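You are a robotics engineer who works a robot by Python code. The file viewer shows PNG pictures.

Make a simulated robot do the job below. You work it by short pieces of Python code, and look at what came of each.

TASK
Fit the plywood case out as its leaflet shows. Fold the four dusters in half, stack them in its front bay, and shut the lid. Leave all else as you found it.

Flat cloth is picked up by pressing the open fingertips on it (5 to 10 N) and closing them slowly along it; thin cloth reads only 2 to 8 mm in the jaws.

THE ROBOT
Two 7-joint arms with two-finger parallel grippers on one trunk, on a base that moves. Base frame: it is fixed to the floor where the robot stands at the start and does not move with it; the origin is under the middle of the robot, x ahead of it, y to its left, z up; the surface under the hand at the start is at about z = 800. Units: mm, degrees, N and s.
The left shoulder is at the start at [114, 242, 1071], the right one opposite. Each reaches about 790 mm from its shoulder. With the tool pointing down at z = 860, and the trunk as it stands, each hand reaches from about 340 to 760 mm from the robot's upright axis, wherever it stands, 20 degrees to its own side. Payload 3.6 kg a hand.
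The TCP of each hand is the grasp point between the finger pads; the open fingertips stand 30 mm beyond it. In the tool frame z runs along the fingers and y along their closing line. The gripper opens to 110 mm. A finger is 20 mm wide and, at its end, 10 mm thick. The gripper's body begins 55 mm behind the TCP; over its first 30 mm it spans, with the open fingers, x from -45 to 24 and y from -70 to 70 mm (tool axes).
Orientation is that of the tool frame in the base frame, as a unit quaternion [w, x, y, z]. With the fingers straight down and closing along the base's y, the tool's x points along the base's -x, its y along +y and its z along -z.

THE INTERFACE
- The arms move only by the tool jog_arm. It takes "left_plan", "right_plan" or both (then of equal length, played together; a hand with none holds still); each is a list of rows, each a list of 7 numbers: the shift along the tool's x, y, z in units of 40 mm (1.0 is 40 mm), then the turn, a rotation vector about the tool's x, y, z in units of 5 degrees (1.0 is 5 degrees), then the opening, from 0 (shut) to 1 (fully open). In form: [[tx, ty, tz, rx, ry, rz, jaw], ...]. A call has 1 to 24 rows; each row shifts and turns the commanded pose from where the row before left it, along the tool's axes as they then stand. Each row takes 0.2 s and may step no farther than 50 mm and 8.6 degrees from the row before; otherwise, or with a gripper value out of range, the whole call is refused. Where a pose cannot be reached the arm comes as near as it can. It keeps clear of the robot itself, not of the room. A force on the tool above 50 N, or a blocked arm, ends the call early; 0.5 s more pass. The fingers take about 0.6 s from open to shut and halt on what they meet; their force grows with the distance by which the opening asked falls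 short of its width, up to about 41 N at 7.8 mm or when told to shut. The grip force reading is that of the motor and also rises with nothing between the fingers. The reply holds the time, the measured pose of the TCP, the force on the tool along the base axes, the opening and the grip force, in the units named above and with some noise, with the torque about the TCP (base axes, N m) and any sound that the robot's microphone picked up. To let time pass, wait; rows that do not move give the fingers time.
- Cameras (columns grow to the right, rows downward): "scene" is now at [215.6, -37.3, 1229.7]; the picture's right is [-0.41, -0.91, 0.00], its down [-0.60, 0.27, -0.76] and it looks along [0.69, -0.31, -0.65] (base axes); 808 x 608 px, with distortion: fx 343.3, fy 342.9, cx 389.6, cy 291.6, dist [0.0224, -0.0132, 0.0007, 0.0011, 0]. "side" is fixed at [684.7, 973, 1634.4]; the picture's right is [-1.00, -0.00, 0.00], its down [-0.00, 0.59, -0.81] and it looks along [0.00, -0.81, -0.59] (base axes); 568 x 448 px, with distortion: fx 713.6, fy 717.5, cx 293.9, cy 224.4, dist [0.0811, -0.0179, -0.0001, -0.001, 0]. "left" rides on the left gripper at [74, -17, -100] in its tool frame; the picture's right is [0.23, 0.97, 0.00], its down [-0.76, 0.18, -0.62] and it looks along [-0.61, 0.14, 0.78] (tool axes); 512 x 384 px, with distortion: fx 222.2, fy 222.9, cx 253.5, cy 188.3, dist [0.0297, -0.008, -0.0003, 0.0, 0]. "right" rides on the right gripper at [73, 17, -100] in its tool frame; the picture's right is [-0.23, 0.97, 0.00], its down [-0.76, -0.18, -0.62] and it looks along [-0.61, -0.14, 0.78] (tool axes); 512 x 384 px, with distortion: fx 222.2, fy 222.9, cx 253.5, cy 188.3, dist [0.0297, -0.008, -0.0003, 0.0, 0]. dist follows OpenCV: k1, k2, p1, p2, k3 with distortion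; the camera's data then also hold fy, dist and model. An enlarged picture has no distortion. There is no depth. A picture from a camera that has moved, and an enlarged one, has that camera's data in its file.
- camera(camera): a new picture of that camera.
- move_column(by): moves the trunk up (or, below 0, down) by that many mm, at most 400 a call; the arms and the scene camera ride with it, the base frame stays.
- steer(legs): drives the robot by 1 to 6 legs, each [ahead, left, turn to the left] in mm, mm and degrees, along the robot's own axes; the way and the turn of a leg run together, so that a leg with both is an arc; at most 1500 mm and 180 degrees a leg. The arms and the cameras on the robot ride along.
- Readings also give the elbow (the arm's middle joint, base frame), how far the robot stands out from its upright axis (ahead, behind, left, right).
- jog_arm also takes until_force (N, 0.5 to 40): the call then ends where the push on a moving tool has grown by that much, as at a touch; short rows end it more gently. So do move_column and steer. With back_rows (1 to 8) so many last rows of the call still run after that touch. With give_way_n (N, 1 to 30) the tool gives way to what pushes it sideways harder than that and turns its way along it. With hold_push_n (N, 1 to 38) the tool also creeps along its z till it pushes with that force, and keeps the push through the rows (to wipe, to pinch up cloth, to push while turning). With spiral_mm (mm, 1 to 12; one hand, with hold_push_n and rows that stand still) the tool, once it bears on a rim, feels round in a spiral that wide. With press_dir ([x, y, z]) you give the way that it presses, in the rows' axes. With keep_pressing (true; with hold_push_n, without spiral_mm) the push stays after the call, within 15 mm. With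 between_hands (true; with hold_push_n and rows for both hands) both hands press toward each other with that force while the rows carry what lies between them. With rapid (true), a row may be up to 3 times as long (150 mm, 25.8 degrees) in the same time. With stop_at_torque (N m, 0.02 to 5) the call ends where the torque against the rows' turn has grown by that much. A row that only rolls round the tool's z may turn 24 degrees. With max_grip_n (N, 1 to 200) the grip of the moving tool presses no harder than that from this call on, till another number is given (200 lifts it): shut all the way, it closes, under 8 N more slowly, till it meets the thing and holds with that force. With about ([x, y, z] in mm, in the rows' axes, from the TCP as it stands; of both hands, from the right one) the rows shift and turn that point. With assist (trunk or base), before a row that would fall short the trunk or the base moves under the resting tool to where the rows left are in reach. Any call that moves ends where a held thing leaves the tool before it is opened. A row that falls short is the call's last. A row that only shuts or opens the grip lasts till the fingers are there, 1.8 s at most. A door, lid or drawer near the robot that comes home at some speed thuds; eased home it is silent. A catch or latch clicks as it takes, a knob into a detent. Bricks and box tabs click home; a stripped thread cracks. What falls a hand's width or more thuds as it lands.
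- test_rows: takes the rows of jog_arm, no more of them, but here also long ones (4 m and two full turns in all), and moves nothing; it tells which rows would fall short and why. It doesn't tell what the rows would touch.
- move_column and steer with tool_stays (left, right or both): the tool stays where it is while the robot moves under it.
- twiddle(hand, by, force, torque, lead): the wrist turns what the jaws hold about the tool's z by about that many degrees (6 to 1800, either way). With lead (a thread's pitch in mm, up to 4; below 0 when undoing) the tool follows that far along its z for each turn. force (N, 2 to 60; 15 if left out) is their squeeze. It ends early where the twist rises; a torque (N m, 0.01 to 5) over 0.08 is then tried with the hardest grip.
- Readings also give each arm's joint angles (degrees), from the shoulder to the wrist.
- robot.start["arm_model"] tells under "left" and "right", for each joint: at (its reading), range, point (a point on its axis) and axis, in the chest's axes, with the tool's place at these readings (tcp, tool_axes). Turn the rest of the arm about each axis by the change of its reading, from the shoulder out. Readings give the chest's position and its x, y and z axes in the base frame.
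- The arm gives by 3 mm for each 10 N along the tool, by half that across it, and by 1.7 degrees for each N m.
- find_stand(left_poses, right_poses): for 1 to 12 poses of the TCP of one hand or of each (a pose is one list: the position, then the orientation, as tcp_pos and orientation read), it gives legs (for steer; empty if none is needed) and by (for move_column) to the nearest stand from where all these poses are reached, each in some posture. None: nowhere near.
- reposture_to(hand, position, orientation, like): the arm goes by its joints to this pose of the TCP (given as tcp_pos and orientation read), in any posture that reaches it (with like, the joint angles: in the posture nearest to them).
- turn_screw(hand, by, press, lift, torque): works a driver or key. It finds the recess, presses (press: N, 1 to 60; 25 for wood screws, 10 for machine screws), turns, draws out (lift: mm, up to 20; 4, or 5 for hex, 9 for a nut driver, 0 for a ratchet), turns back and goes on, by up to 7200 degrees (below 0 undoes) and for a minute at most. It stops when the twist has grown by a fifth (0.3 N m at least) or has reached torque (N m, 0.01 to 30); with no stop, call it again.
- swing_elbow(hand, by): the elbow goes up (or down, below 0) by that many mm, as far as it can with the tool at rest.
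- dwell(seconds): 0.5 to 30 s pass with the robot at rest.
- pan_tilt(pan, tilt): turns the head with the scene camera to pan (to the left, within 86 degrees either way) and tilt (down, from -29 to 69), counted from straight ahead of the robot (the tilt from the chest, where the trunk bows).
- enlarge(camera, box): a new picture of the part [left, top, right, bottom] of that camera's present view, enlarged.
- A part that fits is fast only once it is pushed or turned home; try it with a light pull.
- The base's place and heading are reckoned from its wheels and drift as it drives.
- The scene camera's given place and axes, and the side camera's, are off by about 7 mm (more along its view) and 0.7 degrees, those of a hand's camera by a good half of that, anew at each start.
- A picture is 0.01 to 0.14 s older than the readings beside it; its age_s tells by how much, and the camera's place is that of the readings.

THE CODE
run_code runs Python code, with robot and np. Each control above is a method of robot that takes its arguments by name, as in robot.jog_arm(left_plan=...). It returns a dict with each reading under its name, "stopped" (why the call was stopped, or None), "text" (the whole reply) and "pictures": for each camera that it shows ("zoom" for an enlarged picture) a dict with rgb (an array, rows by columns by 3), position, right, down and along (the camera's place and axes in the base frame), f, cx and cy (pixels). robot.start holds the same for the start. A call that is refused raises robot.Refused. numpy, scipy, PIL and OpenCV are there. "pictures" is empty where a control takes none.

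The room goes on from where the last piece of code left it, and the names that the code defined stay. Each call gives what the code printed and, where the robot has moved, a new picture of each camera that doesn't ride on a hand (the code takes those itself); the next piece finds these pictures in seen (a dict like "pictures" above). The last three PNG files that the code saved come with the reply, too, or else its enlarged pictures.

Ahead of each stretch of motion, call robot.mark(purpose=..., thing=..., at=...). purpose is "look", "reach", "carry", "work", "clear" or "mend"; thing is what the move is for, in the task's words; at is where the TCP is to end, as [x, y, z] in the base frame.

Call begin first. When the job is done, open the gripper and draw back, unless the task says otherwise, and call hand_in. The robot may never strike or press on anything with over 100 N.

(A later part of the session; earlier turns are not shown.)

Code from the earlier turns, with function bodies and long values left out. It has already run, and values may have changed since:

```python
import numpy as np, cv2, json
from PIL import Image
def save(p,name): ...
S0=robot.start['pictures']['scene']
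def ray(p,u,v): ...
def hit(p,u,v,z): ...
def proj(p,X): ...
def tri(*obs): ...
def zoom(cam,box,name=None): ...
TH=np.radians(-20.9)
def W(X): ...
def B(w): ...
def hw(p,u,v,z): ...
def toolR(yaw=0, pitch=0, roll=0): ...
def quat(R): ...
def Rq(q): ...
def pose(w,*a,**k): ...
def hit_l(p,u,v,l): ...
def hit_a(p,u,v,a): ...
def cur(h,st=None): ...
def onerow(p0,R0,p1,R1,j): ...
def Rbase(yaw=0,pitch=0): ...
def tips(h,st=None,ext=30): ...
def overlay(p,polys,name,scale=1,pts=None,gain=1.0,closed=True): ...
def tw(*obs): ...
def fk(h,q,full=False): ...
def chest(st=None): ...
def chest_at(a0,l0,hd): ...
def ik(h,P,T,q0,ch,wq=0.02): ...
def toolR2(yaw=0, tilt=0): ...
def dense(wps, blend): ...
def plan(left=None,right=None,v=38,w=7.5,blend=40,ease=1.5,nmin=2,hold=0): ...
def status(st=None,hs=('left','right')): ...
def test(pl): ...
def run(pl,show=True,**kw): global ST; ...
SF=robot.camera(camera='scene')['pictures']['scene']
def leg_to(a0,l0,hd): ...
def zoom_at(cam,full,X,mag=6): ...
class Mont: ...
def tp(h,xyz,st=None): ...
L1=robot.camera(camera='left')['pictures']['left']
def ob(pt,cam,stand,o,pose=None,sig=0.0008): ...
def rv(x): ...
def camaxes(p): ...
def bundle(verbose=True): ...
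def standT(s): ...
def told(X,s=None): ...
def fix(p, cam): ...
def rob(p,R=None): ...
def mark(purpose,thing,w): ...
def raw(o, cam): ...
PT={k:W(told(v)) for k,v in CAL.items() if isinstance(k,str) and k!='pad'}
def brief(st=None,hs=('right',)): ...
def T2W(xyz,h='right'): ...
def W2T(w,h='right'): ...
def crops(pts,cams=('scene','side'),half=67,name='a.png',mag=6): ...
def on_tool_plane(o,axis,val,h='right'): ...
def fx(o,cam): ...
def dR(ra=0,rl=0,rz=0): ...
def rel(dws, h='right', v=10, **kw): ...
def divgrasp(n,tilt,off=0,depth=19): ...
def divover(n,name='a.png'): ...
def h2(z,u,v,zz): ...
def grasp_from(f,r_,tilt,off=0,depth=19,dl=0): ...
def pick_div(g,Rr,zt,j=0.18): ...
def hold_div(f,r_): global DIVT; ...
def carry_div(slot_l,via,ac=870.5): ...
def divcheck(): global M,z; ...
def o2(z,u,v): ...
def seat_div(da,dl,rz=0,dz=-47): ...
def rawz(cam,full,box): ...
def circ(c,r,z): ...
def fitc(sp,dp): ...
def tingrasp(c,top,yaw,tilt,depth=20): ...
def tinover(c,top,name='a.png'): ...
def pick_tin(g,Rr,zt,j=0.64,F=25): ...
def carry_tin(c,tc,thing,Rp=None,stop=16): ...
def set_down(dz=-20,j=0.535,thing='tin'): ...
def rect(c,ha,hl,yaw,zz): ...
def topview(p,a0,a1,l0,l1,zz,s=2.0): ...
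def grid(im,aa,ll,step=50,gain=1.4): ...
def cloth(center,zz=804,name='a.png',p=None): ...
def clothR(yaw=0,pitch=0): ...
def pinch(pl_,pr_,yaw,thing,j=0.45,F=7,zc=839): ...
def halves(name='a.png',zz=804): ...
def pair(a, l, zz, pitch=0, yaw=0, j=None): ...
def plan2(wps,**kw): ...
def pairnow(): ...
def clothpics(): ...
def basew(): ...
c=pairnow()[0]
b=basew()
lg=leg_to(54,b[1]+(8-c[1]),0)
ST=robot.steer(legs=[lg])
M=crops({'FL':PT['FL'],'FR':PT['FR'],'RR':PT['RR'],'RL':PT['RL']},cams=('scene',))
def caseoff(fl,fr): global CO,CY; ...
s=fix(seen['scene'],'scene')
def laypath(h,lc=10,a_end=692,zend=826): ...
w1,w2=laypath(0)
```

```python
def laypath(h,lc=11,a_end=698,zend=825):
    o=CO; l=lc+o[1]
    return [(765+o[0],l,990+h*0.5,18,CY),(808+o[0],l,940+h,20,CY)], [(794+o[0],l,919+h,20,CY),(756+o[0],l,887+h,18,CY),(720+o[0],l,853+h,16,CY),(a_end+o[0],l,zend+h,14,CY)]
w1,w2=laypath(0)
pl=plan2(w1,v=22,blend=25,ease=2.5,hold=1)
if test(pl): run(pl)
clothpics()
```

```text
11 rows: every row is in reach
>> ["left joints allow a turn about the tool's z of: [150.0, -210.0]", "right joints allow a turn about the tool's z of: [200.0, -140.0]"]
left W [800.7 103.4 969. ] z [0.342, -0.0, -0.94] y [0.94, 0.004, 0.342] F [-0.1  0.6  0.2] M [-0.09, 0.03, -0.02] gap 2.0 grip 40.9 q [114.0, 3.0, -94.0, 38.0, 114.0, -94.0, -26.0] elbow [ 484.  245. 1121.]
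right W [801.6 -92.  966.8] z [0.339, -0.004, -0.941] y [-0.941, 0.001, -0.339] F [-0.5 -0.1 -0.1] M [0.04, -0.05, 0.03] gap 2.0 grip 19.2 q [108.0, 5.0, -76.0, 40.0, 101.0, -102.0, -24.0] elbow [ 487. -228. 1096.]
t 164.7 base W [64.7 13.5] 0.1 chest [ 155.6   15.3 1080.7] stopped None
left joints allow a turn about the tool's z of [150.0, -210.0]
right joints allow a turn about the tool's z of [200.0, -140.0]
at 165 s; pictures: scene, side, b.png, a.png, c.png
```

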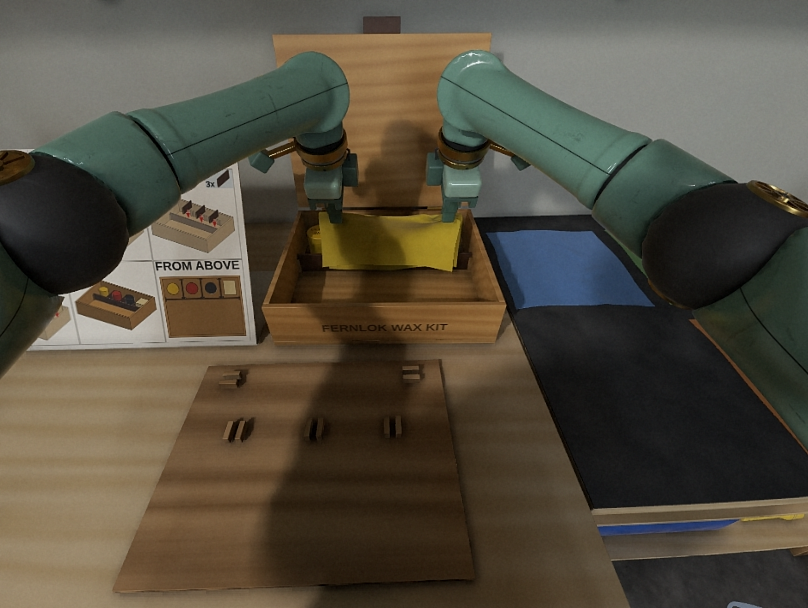

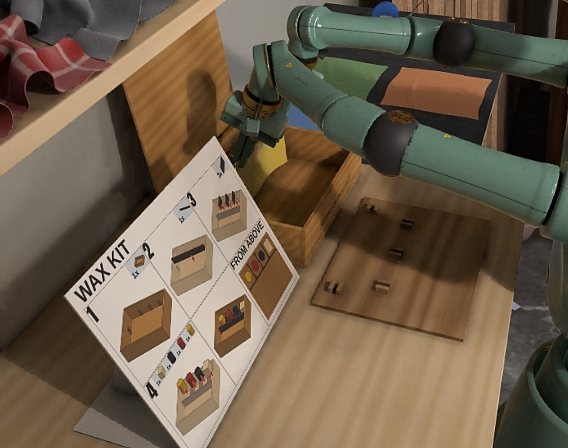

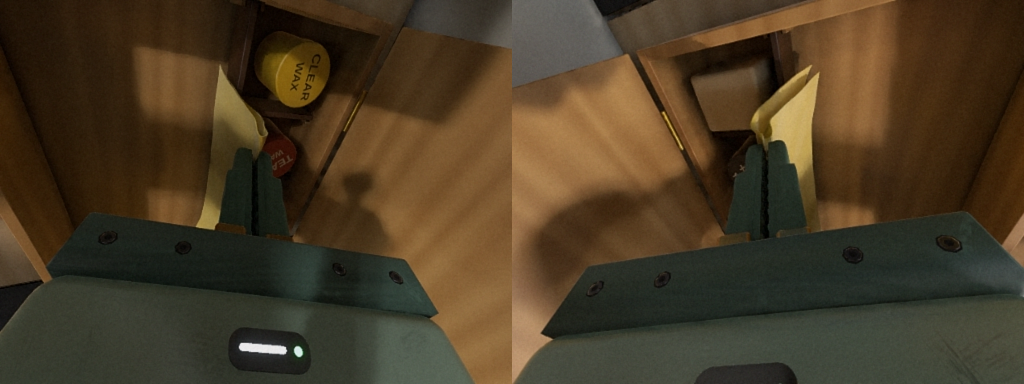

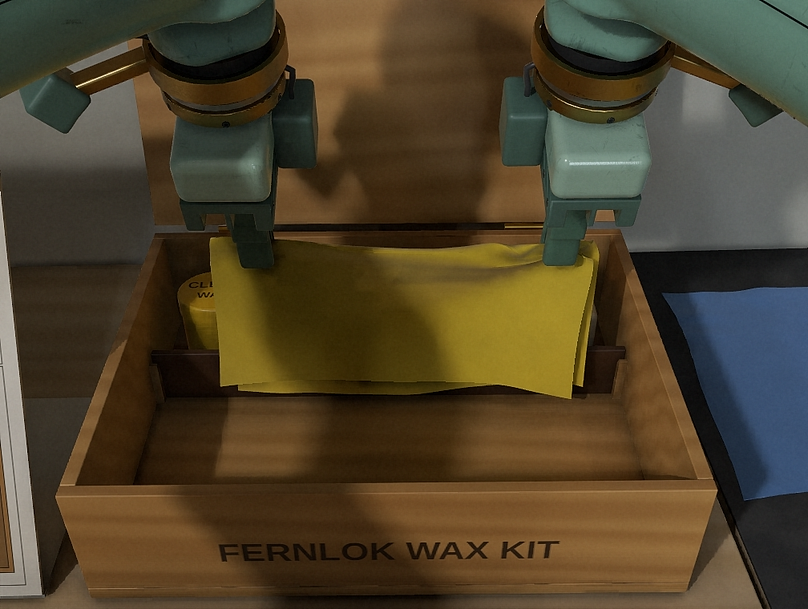

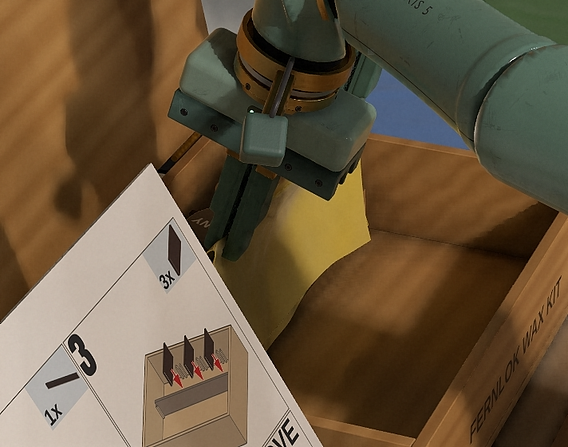

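```python
pl=plan2(w2,v=13,blend=12,ease=1.5,hold=1)
if test(pl): run(pl)
def baypics():
    Image.fromarray(np.hstack([robot.camera(camera=c)['pictures'][c]['rgb'] for c in('left','right')])).save('b.png')
    s=fix(robot.camera(camera='scene')['pictures']['scene'],'scene'); d=fix(robot.camera(camera='side')['pictures']['side'],'side')
    overlay(zoom_at('scene',s,B(np.array([740,20,830])+CO),3),[],'a.png',gain=1.3); overlay(zoom_at('side',d,B([735,0,830]),3.6),[],'c.png',1.5,gain=1.3)
baypics()
```

```text
15 rows: every row is in reach
>> ["left joints allow a turn about the tool's z of: [170.0, -190.0]", "right joints allow a turn about the tool's z of: [180.0, -170.0]"]
left W [694.7 103.8 855.1] z [0.244, -0.002, -0.97] y [0.97, 0.001, 0.244] F [-0.1  0.5  0.3] M [-0.07, 0.02, 0.0] gap 2.0 grip 40.8 q [109.0, 20.0, -103.0, 80.0, 108.0, -86.0, -2.0] elbow [ 478.  334. 1090.]
right W [694.2 -92.1 853. ] z [0.244, 0.001, -0.97] y [-0.97, -0.003, -0.244] F [ 0.1 -0.2 -0.3] M [0.05, -0.0, 0.03] gap 2.0 grip 19.1 q [96.0, 23.0, -84.0, 81.0, 101.0, -101.0, -1.0] elbow [ 470. -321. 1035.]
t 168.3 base W [64.7 13.5] 0.1 chest [ 155.5   15.3 1080.9] stopped None
left joints allow a turn about the tool's z of [170.0, -190.0]
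right joints allow a turn about the tool's z of [180.0, -170.0]
at 168 s; pictures: scene, side, b.png, a.png, c.png
```

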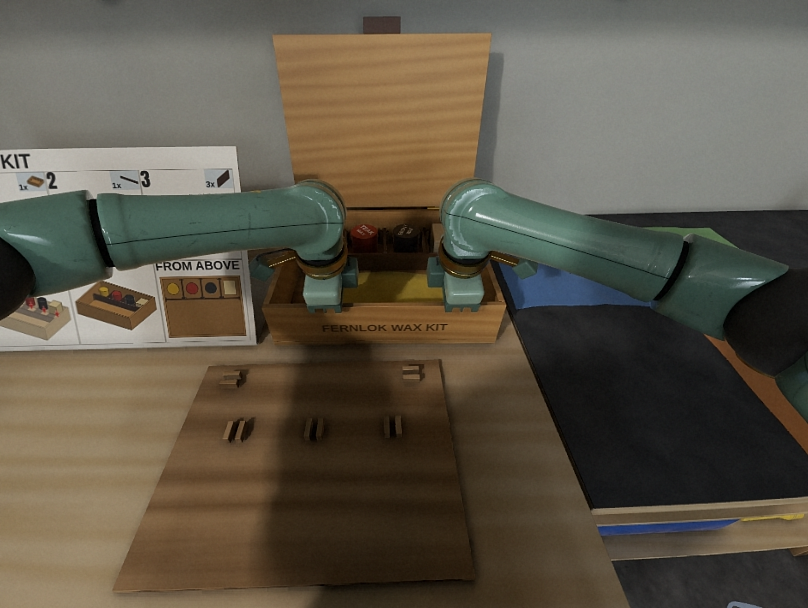

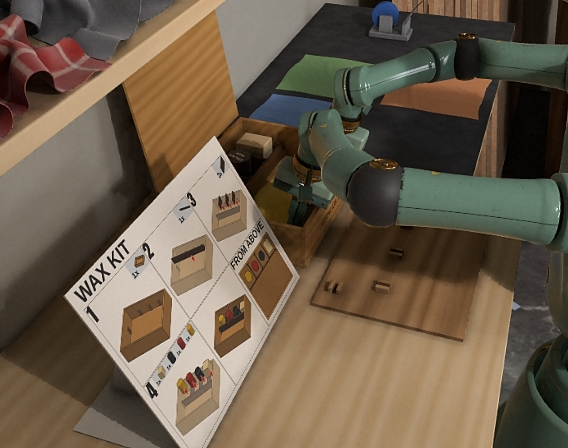

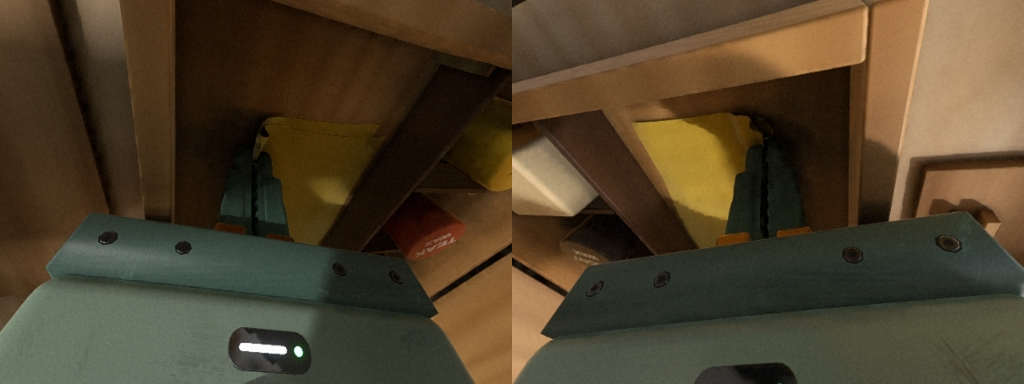

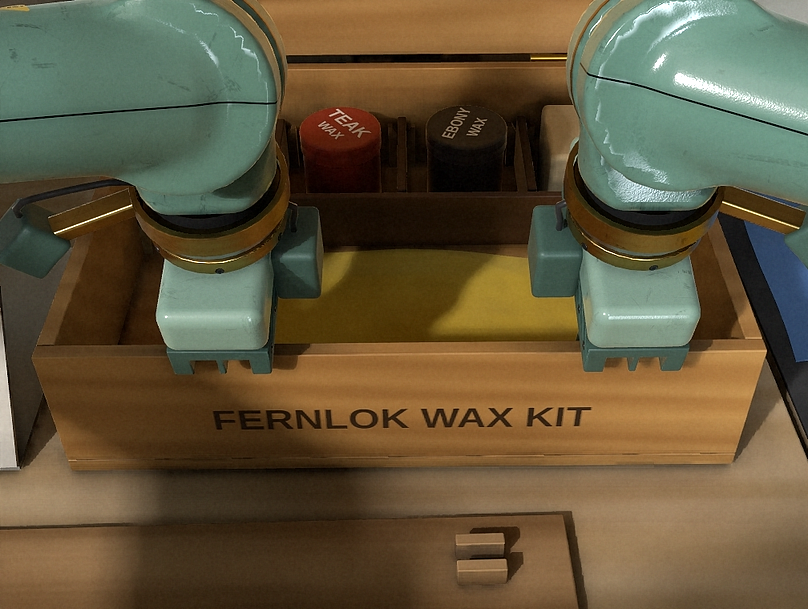

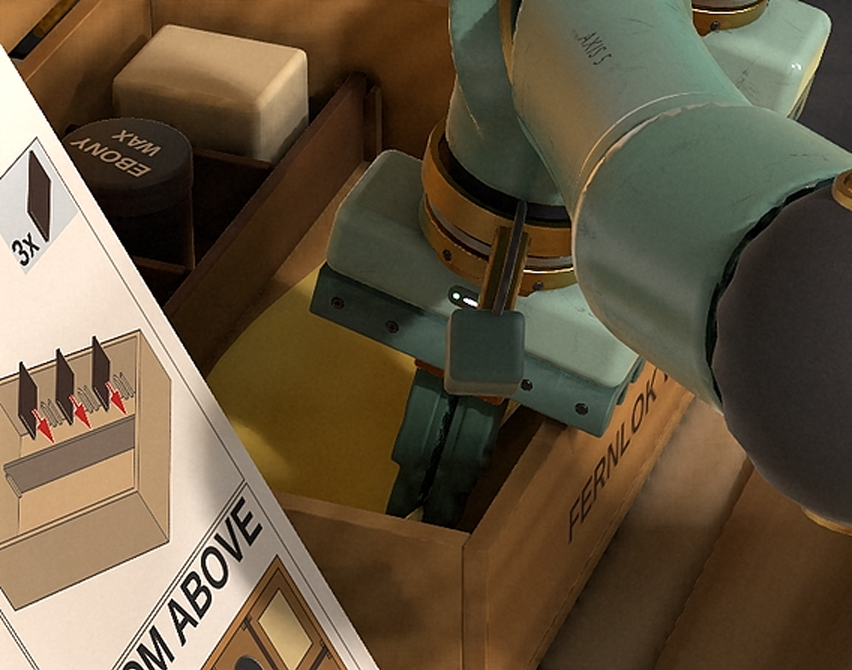

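```python
def release(thing,nxt,j=0.15):
    c,_,yw,_=pairnow(); zt=W(cur('right')[1][:,2]); pit=np.degrees(np.arcsin(zt[0]))
    mark('clear',thing,[nxt[0],nxt[1]-98,nxt[2]+30])
    run({'left_plan':[[0,0,0,0,0,0,j]]*2,'right_plan':[[0,0,0,0,0,0,j]]*2},show=False,max_grip_n=200)
    print('gaps',ST['left_finger_gap'],ST['right_finger_gap'],W(ST['left_contact_force']),W(ST['right_contact_force']))
    u=c-zt*40; v_=np.array([c[0]-22,c[1],925])
    pl=plan2([(*u,pit,yw,j),(*v_,pit*0.6,yw,0.25),nxt],v=28,blend=[15,25],ease=3)
    if test(pl): run(pl)
b=basew()
release('yellow duster',(566-6,b[1]-68,945,0,1,0.45))
baypics()
```

```text
>> ['left_mean force: [0.08, 0.57, 0.35]', 'right_mean force: [-0.21, -0.25, -0.26]', "left joints allow a turn about the tool's z of: [170.0, -190.0]", "right joints allow a turn about the tool's z of: [180.0, -170.0]"]
gaps 16.8 16.0 [-0.2  0.6  0.3] [-0.1 -0.4 -0.3]
12 rows: every row is in reach
>> ["left joints allow a turn about the tool's z of: [230.0, -180.0]", "right joints allow a turn about the tool's z of: [200.0, -220.0]"]
left W [558.6  43.1 975.9] z [0.001, 0.004, -1.0] y [1.0, 0.019, 0.001] F [-0.3  0.3  0.3] M [-0.05, -0.04, 0.0] gap 49.9 grip 0.1 q [128.0, 16.0, -102.0, 95.0, 142.0, -101.0, 18.0] elbow [ 461.  314. 1189.]
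right W [ 561.6 -152.6  973.8] z [0.002, 0.006, -1.0] y [-1.0, -0.019, -0.002] F [-0.2 -0.3 -0.4] M [0.06, -0.04, 0.02] gap 49.9 grip 0.2 q [116.0, 40.0, -88.0, 107.0, 141.0, -118.0, 16.0] elbow [ 425. -407. 1126.]
t 172.1 base W [64.7 13.5] 0.1 chest [ 155.6   15.2 1080.6] stopped None
left joints allow a turn about the tool's z of [230.0, -180.0]
right joints allow a turn about the tool's z of [200.0, -220.0]
at 172 s; pictures: scene, side, b.png, a.png, c.png
```

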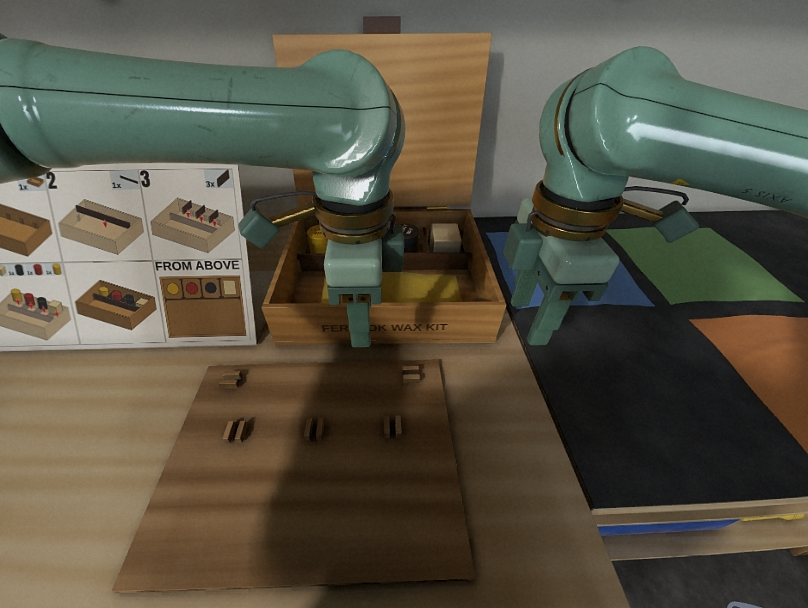

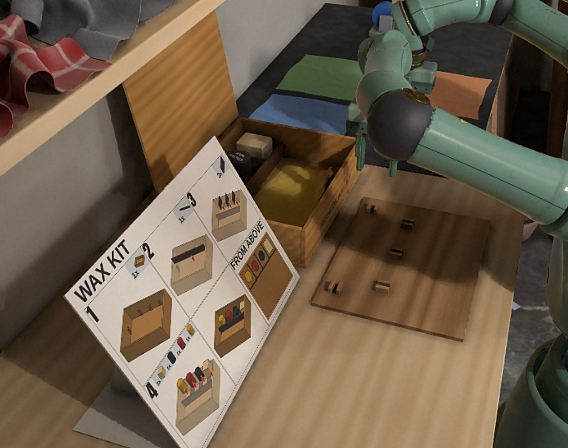

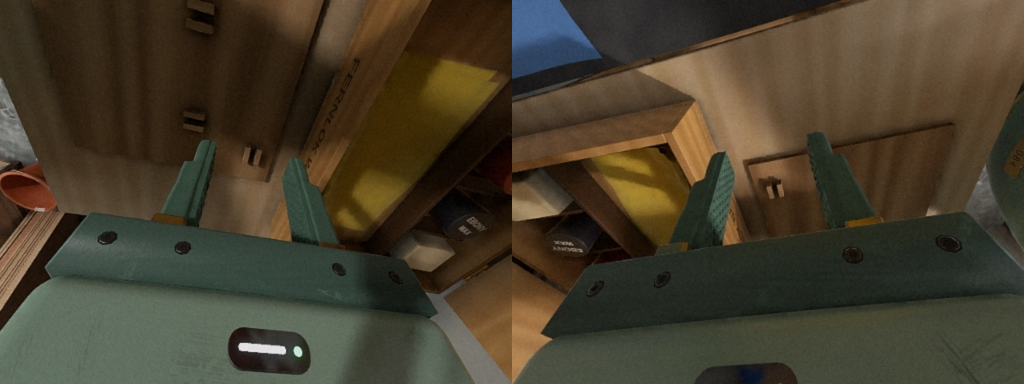

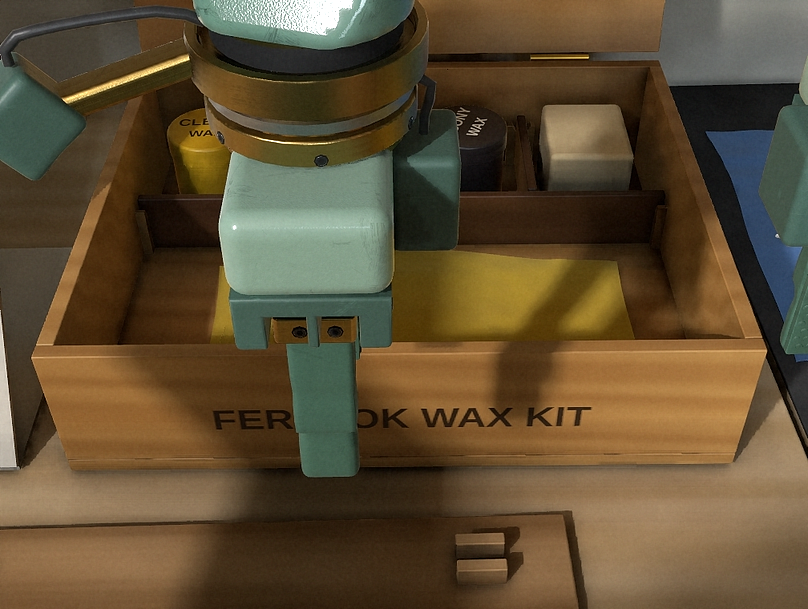

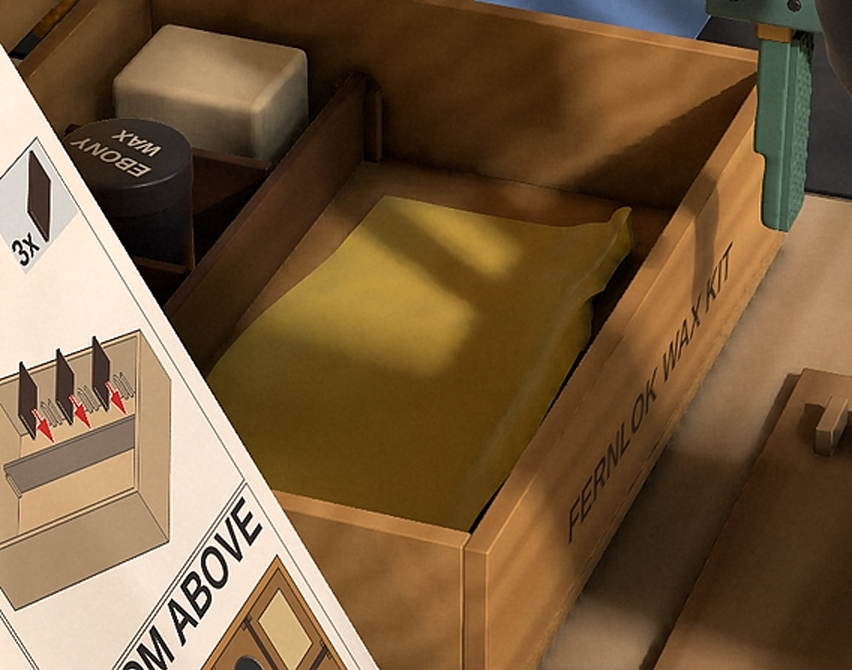

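```python
d=fix(robot.camera(camera='side')['pictures']['side'],'side')
dz=fix(zoom('side',[255,150,350,235]),'side'); overlay(dz,[],'a.png',1.6,gain=1.8)
im,aa,ll=topview(dz,630,840,-160,200,818,2.5); Image.fromarray(grid(im,aa,ll,50,1.8)).save('b.png')
lg=leg_to(64,-560,0); print(lg)
mark('reach','orange duster',[566,-728,835])
ST=robot.steer(legs=[lg]); status()
cs=cloth((566,-630),803,'c.png')
```

```text
[-1.2497617857051186, -573.485044908423, -0.09999999999999697]
left W [ 557.9 -517.3  976. ] z [0.001, 0.004, -1.0] y [1.0, 0.027, 0.001] F [-0.2  0.3 -0.1] M [-0.04, -0.05, -0.01] gap 49.9 grip 0.1 q [128.0, 16.0, -102.0, 95.0, 142.0, -101.0, 18.0] elbow [ 459. -248. 1189.]
right W [ 562.3 -713.2  974.1] z [0.002, 0.006, -1.0] y [-1.0, -0.027, -0.002] F [ 0.1  0.1 -0.2] M [-0.0, 0.01, 0.02] gap 49.9 grip 0.1 q [116.0, 40.0, -88.0, 107.0, 141.0, -118.0, 16.0] elbow [ 427. -968. 1126.]
t 175.7 base W [  63.2 -547.5] 0.2 chest [ 155.1 -548.2 1080.6] stopped None
{'nl': [443.0, -499.5], 'nr': [446.5, -749.5], 'fl': [697.5, -517.5], 'fr': [699.5, -745.0]} centroid [ 573.6 -628. ]
95 near 446.5 far 698.0 mid 572.25
50 near 450.0 far 703.5 mid 576.75
0 near 449.0 far 706.0 mid 577.5
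-50 near 450.5 far 700.0 mid 575.25
-95 near 447.5 far 699.0 mid 573.25
left -500.0 right -756.5
at 176 s; pictures: scene, side, a.png, b.png, c.png
```

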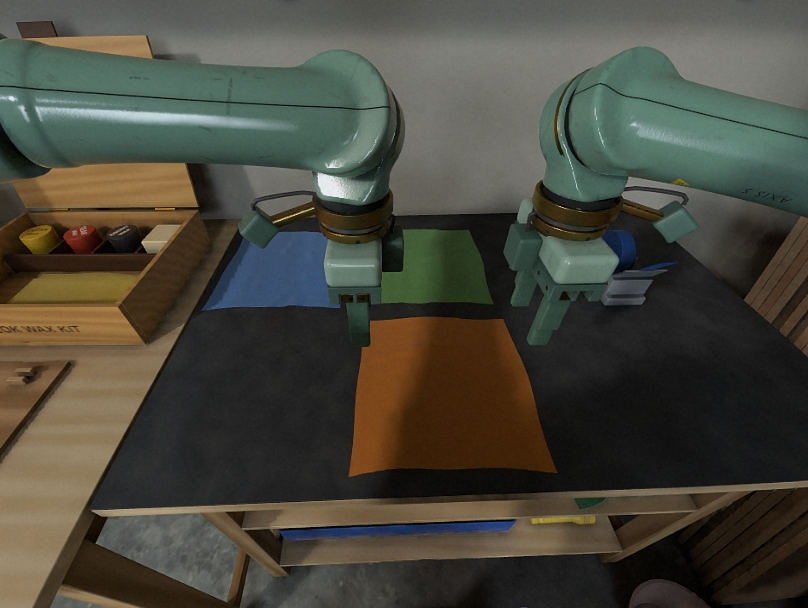

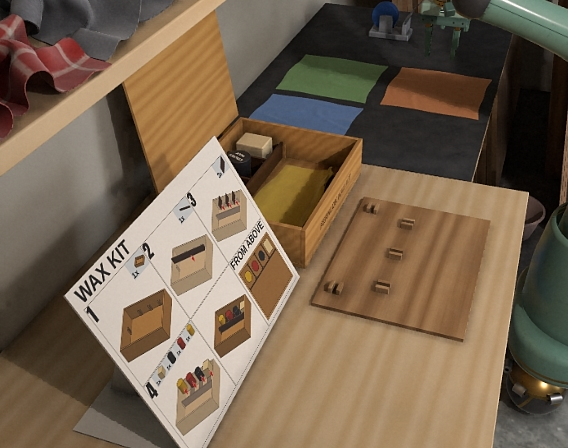

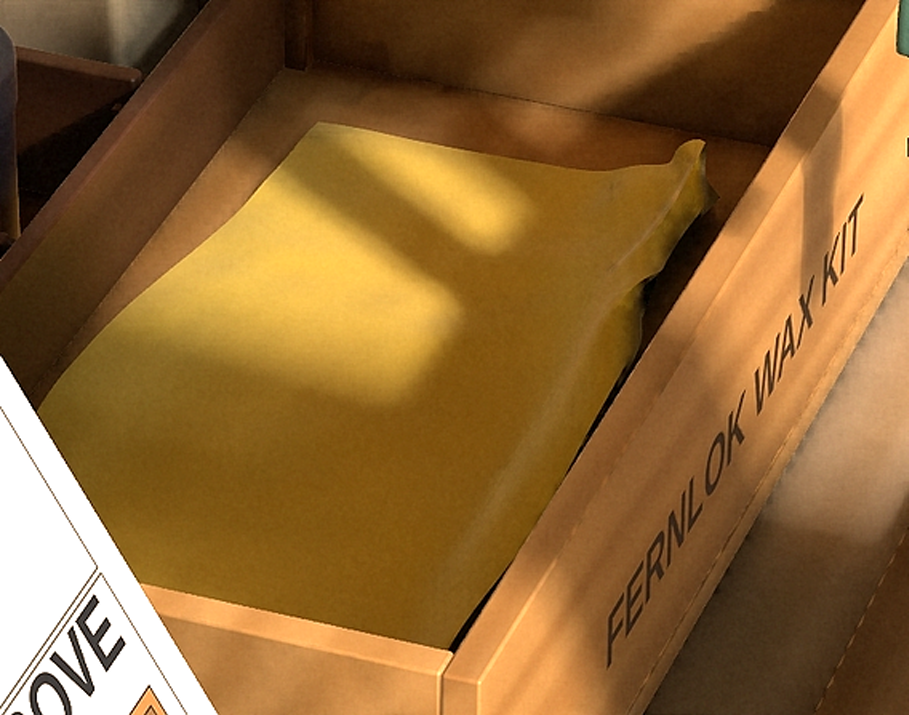

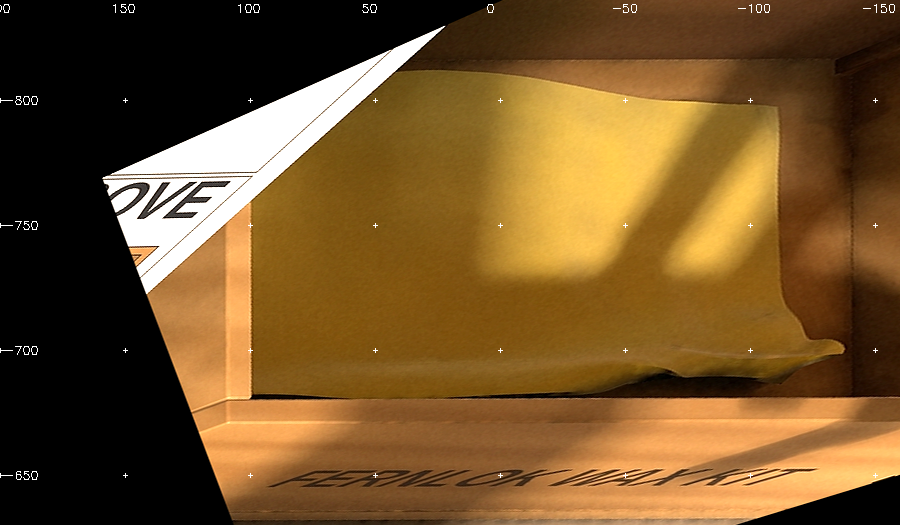

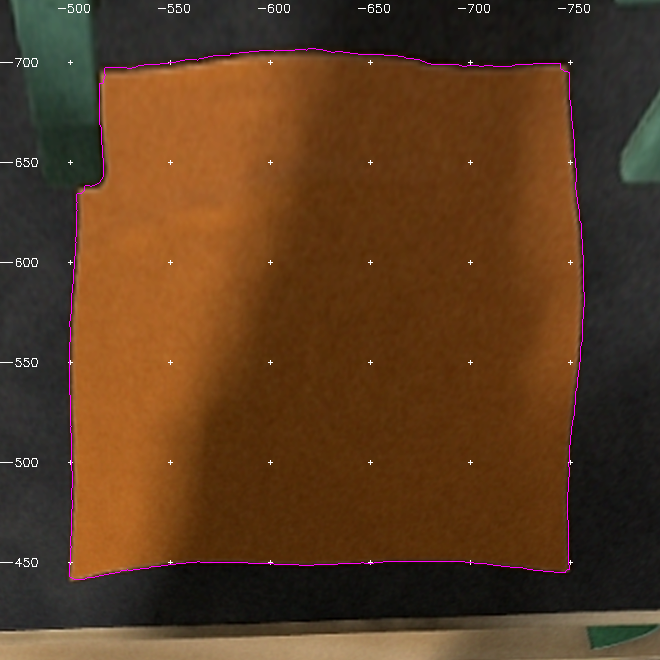

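```python
def handmid(center,zz=803.5):
    out={}
    ims=[]
    for h in('left','right'):
        p=fix(robot.camera(camera=h)['pictures'][h],h); s=1 if h=='left' else -1
        im,aa,ll=topview(p,center[0]-165,center[0]+165,center[1]-165,center[1]+165,zz,2.0)
        hsv=cv2.cvtColor(cv2.GaussianBlur(im,(3,3),0),cv2.COLOR_RGB2HSV).astype(int)
        x0=int(np.argmin(abs(ll-(center[1]+s*100)))); ref=np.median(hsv[310:350,x0-15:x0+15].reshape(-1,3),0)
        m=(abs(hsv[...,0]-ref[0])<9)&(hsv[...,1]>0.6*ref[1])&(hsv[...,2]>0.45*ref[2])
        res=[]
        for dl in (90,100,110):
            x=int(np.argmin(abs(ll-(center[1]+s*dl)))); col=m[:,x]; y0=y1=330
            while y0>0 and col[y0-1]: y0-=1
            while y1<len(aa)-1 and col[y1+1]: y1+=1
            res.append((aa[y1],aa[y0]))
        row=m[330]; x=x0
        while 0<x<len(ll)-1 and row[x-s]: x-=s
        res=np.array(res); print(h,'near,far',res.tolist(),'mid',res.mean(1),'edge',ll[x]); out[h]=(float(np.median(res.mean(1))),float(ll[x]))
        ims.append(cv2.resize(grid(im,aa,ll),None,fx=.75,fy=.75,interpolation=cv2.INTER_AREA))
    Image.fromarray(np.hstack(ims)).save('c.png'); return out
def pinch(pl_,pr_,yaw,thing,j=0.45,F=7,zc=839,up=35):
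    RLc,RRc=clothR(yaw)
    mark('reach',thing,[pr_[0],pr_[1],834])
    pl=plan(left=[(B([*pl_,zc+up]),RLc,j),(B([*pl_,zc+1.5]),RLc,j)],right=[(B([*pr_,zc+up]),RRc,j),(B([*pr_,zc]),RRc,j)],v=34,blend=20,ease=2)
    if not test(pl): return False
    run(pl)
    if ST['stopped']: return False
    mark('work',thing,[pr_[0],pr_[1],834])
    rows=[[0,0,0,0,0,0,j]]*4+[[0,0,0,0,0,0,x] for x in (0.39,0.33,0.27,0.21,0.14,0.0,0.0)]
    run({'left_plan':rows,'right_plan':rows},hold_push_n=F)
    return True
o=handmid((573,-628)); print(o)
```

```text
left near,far [[444.5, 695.0], [442.5, 694.0], [440.5, 694.0]] mid [569.8 568.2 567.2] edge -505.0
right near,far [[451.0, 699.5], [449.5, 699.5], [448.5, 700.5]] mid [575.2 574.5 574.5] edge -758.0
{'left': (568.25, -505.0), 'right': (574.5, -758.0)}
at 176 s; pictures: c.png
```

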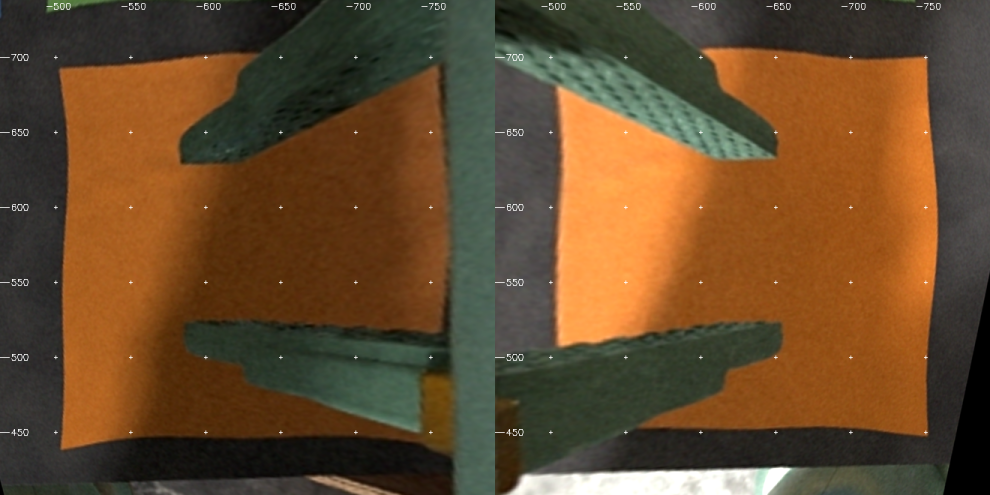

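```python
pinch((569,-532),(574.5,-729),0.8,'orange duster')
halves()
Image.fromarray(np.hstack([zoom(c,[190,90,320,230])['rgb'] for c in('left','right')])).save('b.png')
```

```text
7 rows: every row is in reach
>> ["left joints allow a turn about the tool's z of: [220.0, -190.0]", "right joints allow a turn about the tool's z of: [190.0, -210.0]"]
left W [ 569.  -533.2  840. ] z [-0.006, 0.002, -1.0] y [1.0, 0.009, -0.006] F [-0.3  0.3  0.2] M [-0.05, -0.05, 0.0] gap 49.9 grip 0.0 q [111.0, 12.0, -106.0, 92.0, 122.0, -90.0, 15.0] elbow [ 483. -266. 1100.]
right W [ 574.2 -729.7  838.7] z [0.001, 0.004, -1.0] y [-1.0, -0.017, -0.001] F [ 0.1 -0.3 -0.3] M [0.06, 0.02, 0.02] gap 49.9 grip 0.0 q [97.0, 42.0, -88.0, 107.0, 117.0, -107.0, 8.0] elbow [ 424. -977. 1041.]
t 177.5 base W [  63.2 -547.5] 0.2 chest [ 155.2 -548.8 1080.4] stopped None
left joints allow a turn about the tool's z of [220.0, -190.0]
right joints allow a turn about the tool's z of [190.0, -210.0]
>> ['left_mean force: [-1.0, 0.61, 6.62]', 'right_mean force: [0.66, 0.1, 6.37]', "left joints allow a turn about the tool's z of: [220.0, -190.0]", "right joints allow a turn about the tool's z of: [190.0, -200.0]"]
left W [ 568.3 -532.9  836.1] z [0.002, -0.001, -1.0] y [1.0, 0.012, 0.002] F [-0.8 -1.9  5.4] M [-0.11, -0.03, 0.02] gap 7.4 grip 11.8 q [110.0, 12.0, -106.0, 92.0, 121.0, -89.0, 15.0] elbow [ 482. -265. 1097.]
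right W [ 574.3 -728.9  833.2] z [0.002, 0.003, -1.0] y [-1.0, -0.017, -0.002] F [1.1 1.9 7.5] M [0.12, -0.07, 0.0] gap 2.0 grip 40.9 q [96.0, 42.0, -88.0, 106.0, 116.0, -106.0, 7.0] elbow [ 423. -976. 1037.]
t 185.7 base W [  63.2 -547.5] 0.2 chest [ 154.2 -548.5 1080.7] stopped None
left_mean force [-1.0, 0.61, 6.62]
right_mean force [0.66, 0.1, 6.37]
left joints allow a turn about the tool's z of [220.0, -190.0]
right joints allow a turn about the tool's z of [190.0, -200.0]
at 186 s; pictures: scene, side, a.png, b.png
```

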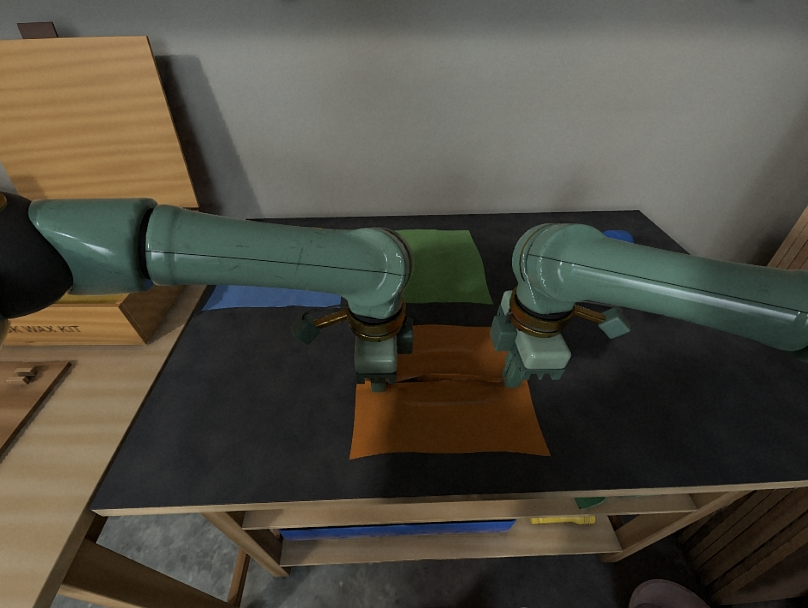

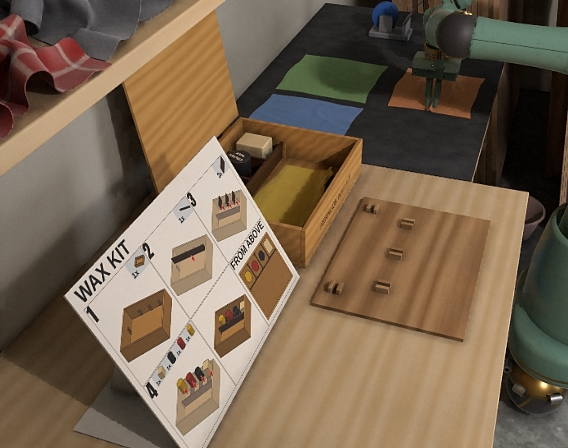

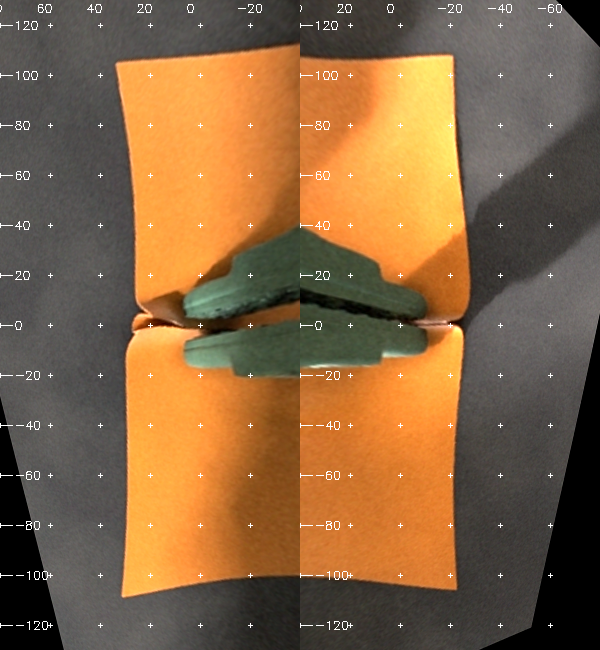

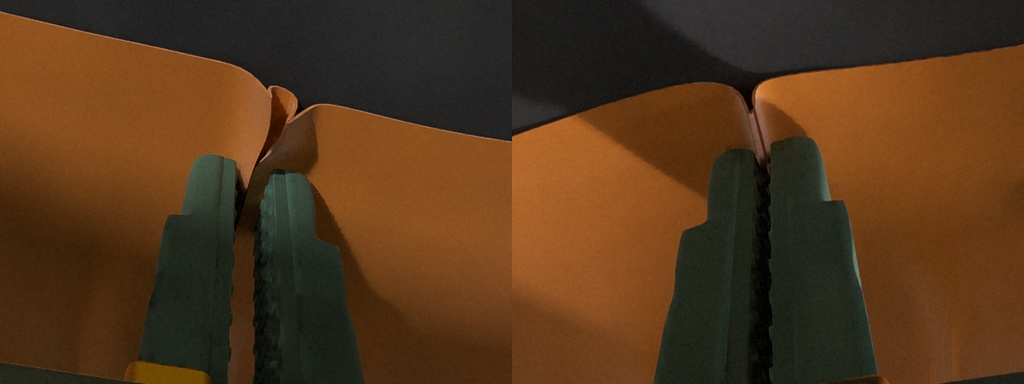

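```python
c,SP,yw,DZ=pairnow(); print(c,SP,yw,DZ); SP-=0.5; DZ=2.2
mark('work','orange duster',[680,c[1]-30,1042])
pl=plan2([(c[0],c[1],c[2]+28,0,yw)],v=10,ease=1.5)
run(pl)
Image.fromarray(np.hstack([zoom(c_,[170,60,340,230])['rgb'] for c_ in('left','right')])).save('b.png')
```

```text
[ 571.4 -630.9  804.7] 195.91219819257464 1.7597298559748131 2.899820082736369
>> ["left joints allow a turn about the tool's z of: [220.0, -190.0]", "right joints allow a turn about the tool's z of: [190.0, -210.0]"]
left W [ 569.  -532.8  860.4] z [-0.001, -0.004, -1.0] y [1.0, 0.027, -0.001] F [-0.5  0.   0. ] M [-0.03, -0.06, 0.0] gap 2.0 grip 41.1 q [113.0, 13.0, -105.0, 93.0, 125.0, -91.0, 16.0] elbow [ 480. -263. 1113.]
right W [ 574.8 -730.   857.9] z [-0.003, 0.002, -1.0] y [-1.0, -0.027, 0.003] F [-0.2 -0.2 -0.3] M [0.07, -0.04, 0.02] gap 2.0 grip 40.6 q [99.0, 42.0, -88.0, 107.0, 121.0, -109.0, 8.0] elbow [ 425. -978. 1052.]
t 187.1 base W [  63.2 -547.5] 0.2 chest [ 155.4 -548.8 1080.5] stopped None
left joints allow a turn about the tool's z of [220.0, -190.0]
right joints allow a turn about the tool's z of [190.0, -210.0]
at 187 s; pictures: scene, side, b.png
```

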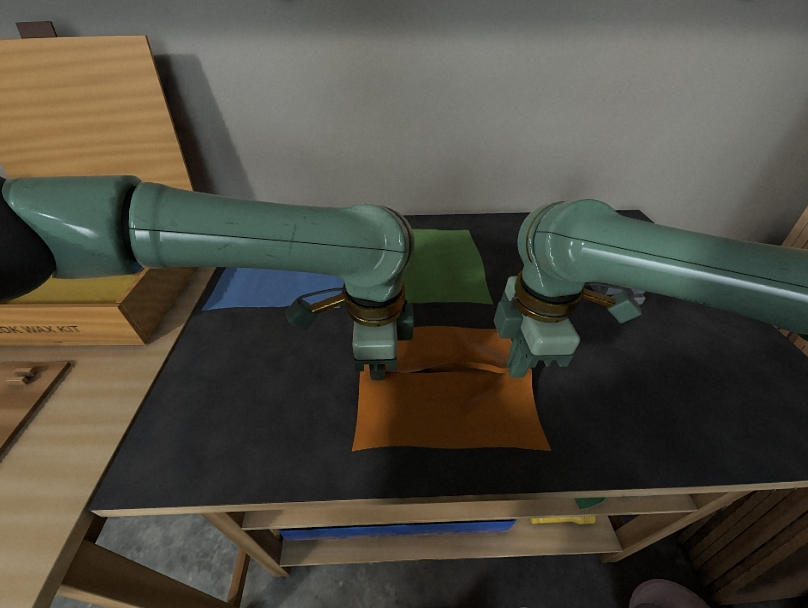

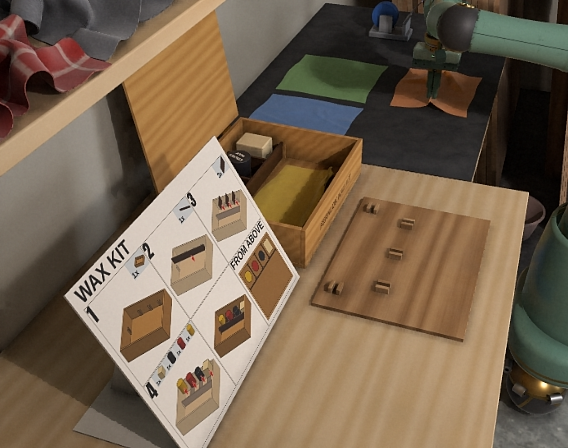

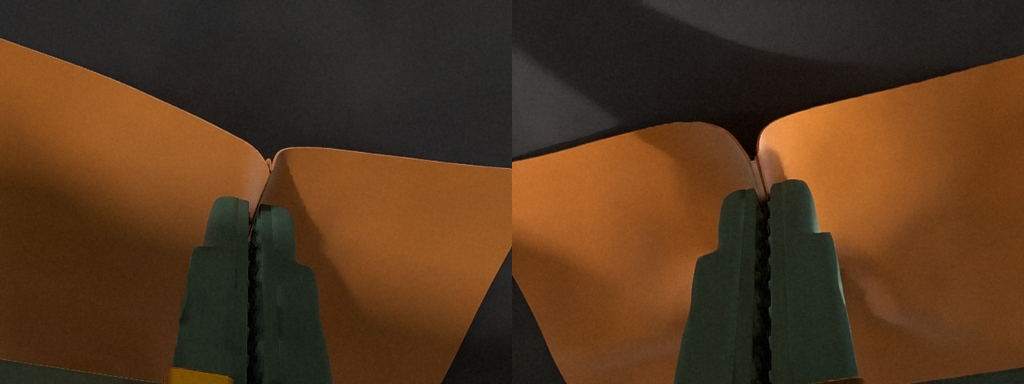

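```python
b=basew()
pl=plan2([(c[0],c[1],c[2]+150,0,0.8),(683,b[1]-8,1018,10,0)],v=25,blend=45,ease=2.5)
if test(pl): run(pl)
clothpics()
```

```text
13 rows: every row is in reach
>> ["left joints allow a turn about the tool's z of: [200.0, -190.0]", "right joints allow a turn about the tool's z of: [200.0, -200.0]"]
left W [ 677.4 -457.9 1049.2] z [0.17, 0.009, -0.985] y [0.985, 0.004, 0.17] F [-0.3  0.2  0.2] M [-0.05, -0.01, 0.0] gap 2.0 grip 40.4 q [128.0, 17.0, -97.0, 72.0, 139.0, -112.0, 0.0] elbow [ 457. -243. 1192.]
right W [ 677.2 -651.3 1046.1] z [0.175, -0.009, -0.985] y [-0.985, -0.001, -0.175] F [-0.1 -0.4 -0.4] M [0.08, 0.01, 0.02] gap 2.0 grip 41.4 q [121.0, 20.0, -85.0, 74.0, 135.0, -122.0, 7.0] elbow [ 466. -868. 1161.]
t 190.1 base W [  63.2 -547.5] 0.2 chest [ 155.4 -548.7 1080.5] stopped None
left joints allow a turn about the tool's z of [200.0, -190.0]
right joints allow a turn about the tool's z of [200.0, -200.0]
at 191 s; pictures: scene, side, b.png, a.png, c.png
```

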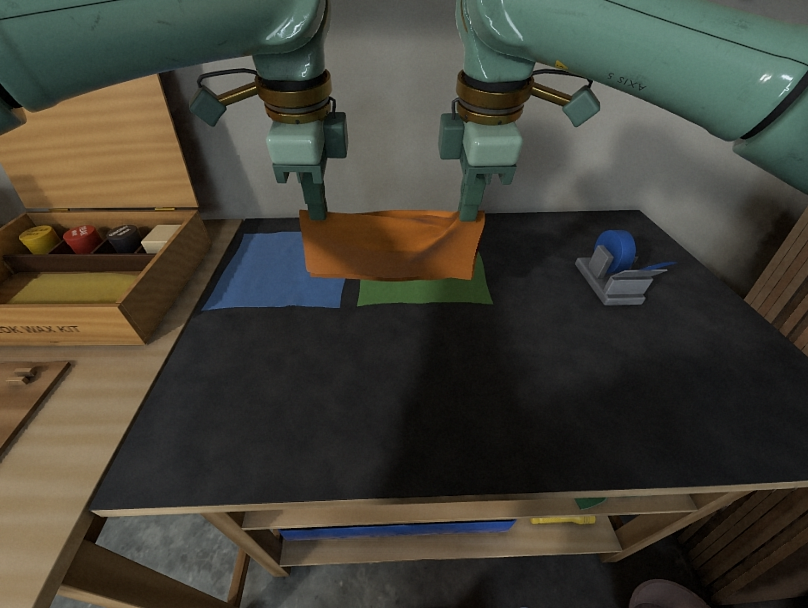

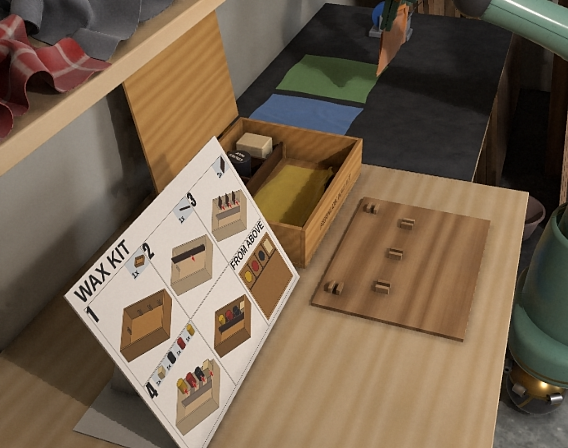

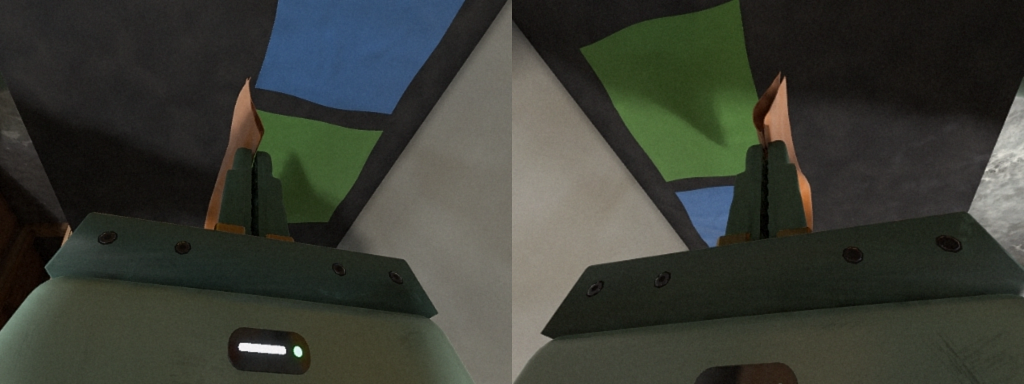

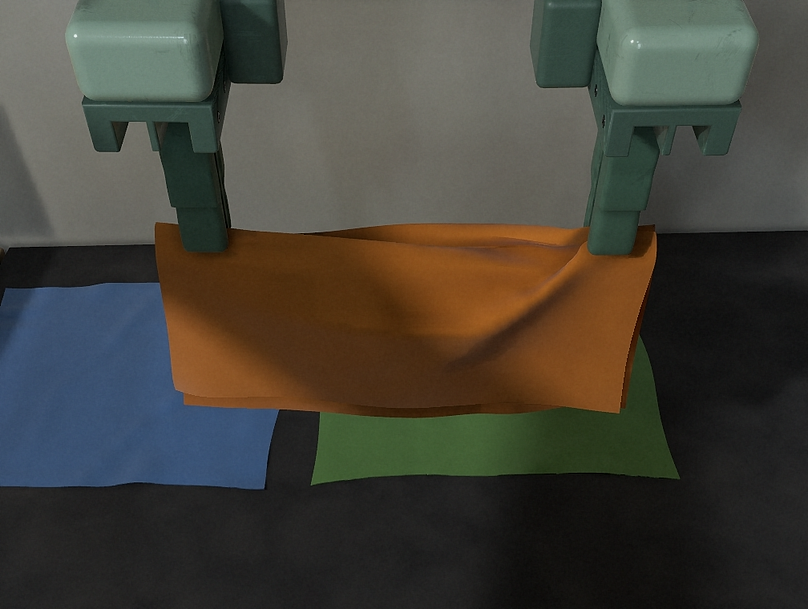

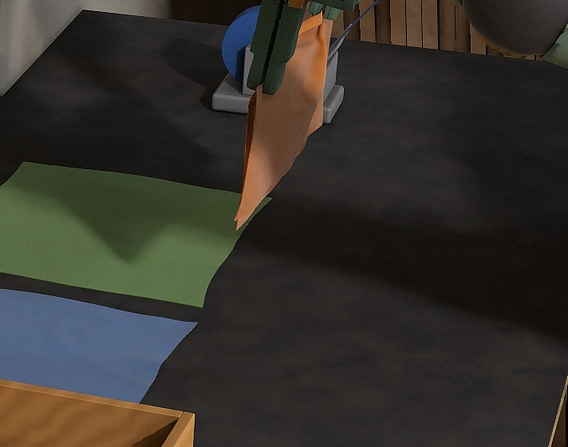

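```python
def drive_to_case(thing,a0=None,dl=8):
    global ST,M
    c=pairnow()[0]; b=basew()
    lg=leg_to(b[0] if a0 is None else a0,b[1]+(dl-c[1]),0); print(lg)
    mark('carry',thing,[694,dl-98,860])
    ST=robot.steer(legs=[lg]); status()
    M=crops({'FL':PT['FL'],'FR':PT['FR']},cams=('scene',),half=135)
drive_to_case('orange duster')
```

```text
[0.9818767344681044, 562.5733576372379, -0.1999999999999971]
left W [ 677.8  105.  1049.5] z [0.17, 0.008, -0.985] y [0.985, -0.001, 0.17] F [-0.4  0.2  0. ] M [-0.06, -0.03, 0.0] gap 2.0 grip 41.1 q [128.0, 17.0, -97.0, 71.0, 139.0, -112.0, 0.0] elbow [ 458.  320. 1192.]
right W [ 676.   -88.4 1045.9] z [0.176, -0.008, -0.984] y [-0.984, 0.004, -0.176] F [ 0.2 -0.2 -0.1] M [0.05, 0.05, 0.02] gap 2.0 grip 40.6 q [121.0, 20.0, -85.0, 74.0, 135.0, -122.0, 7.0] elbow [ 465. -303. 1161.]
t 194.2 base W [64.2 16.5] -0.1 chest [ 154.4   16.6 1080.6] stopped None
at 194 s; pictures: scene, side, a.png
```

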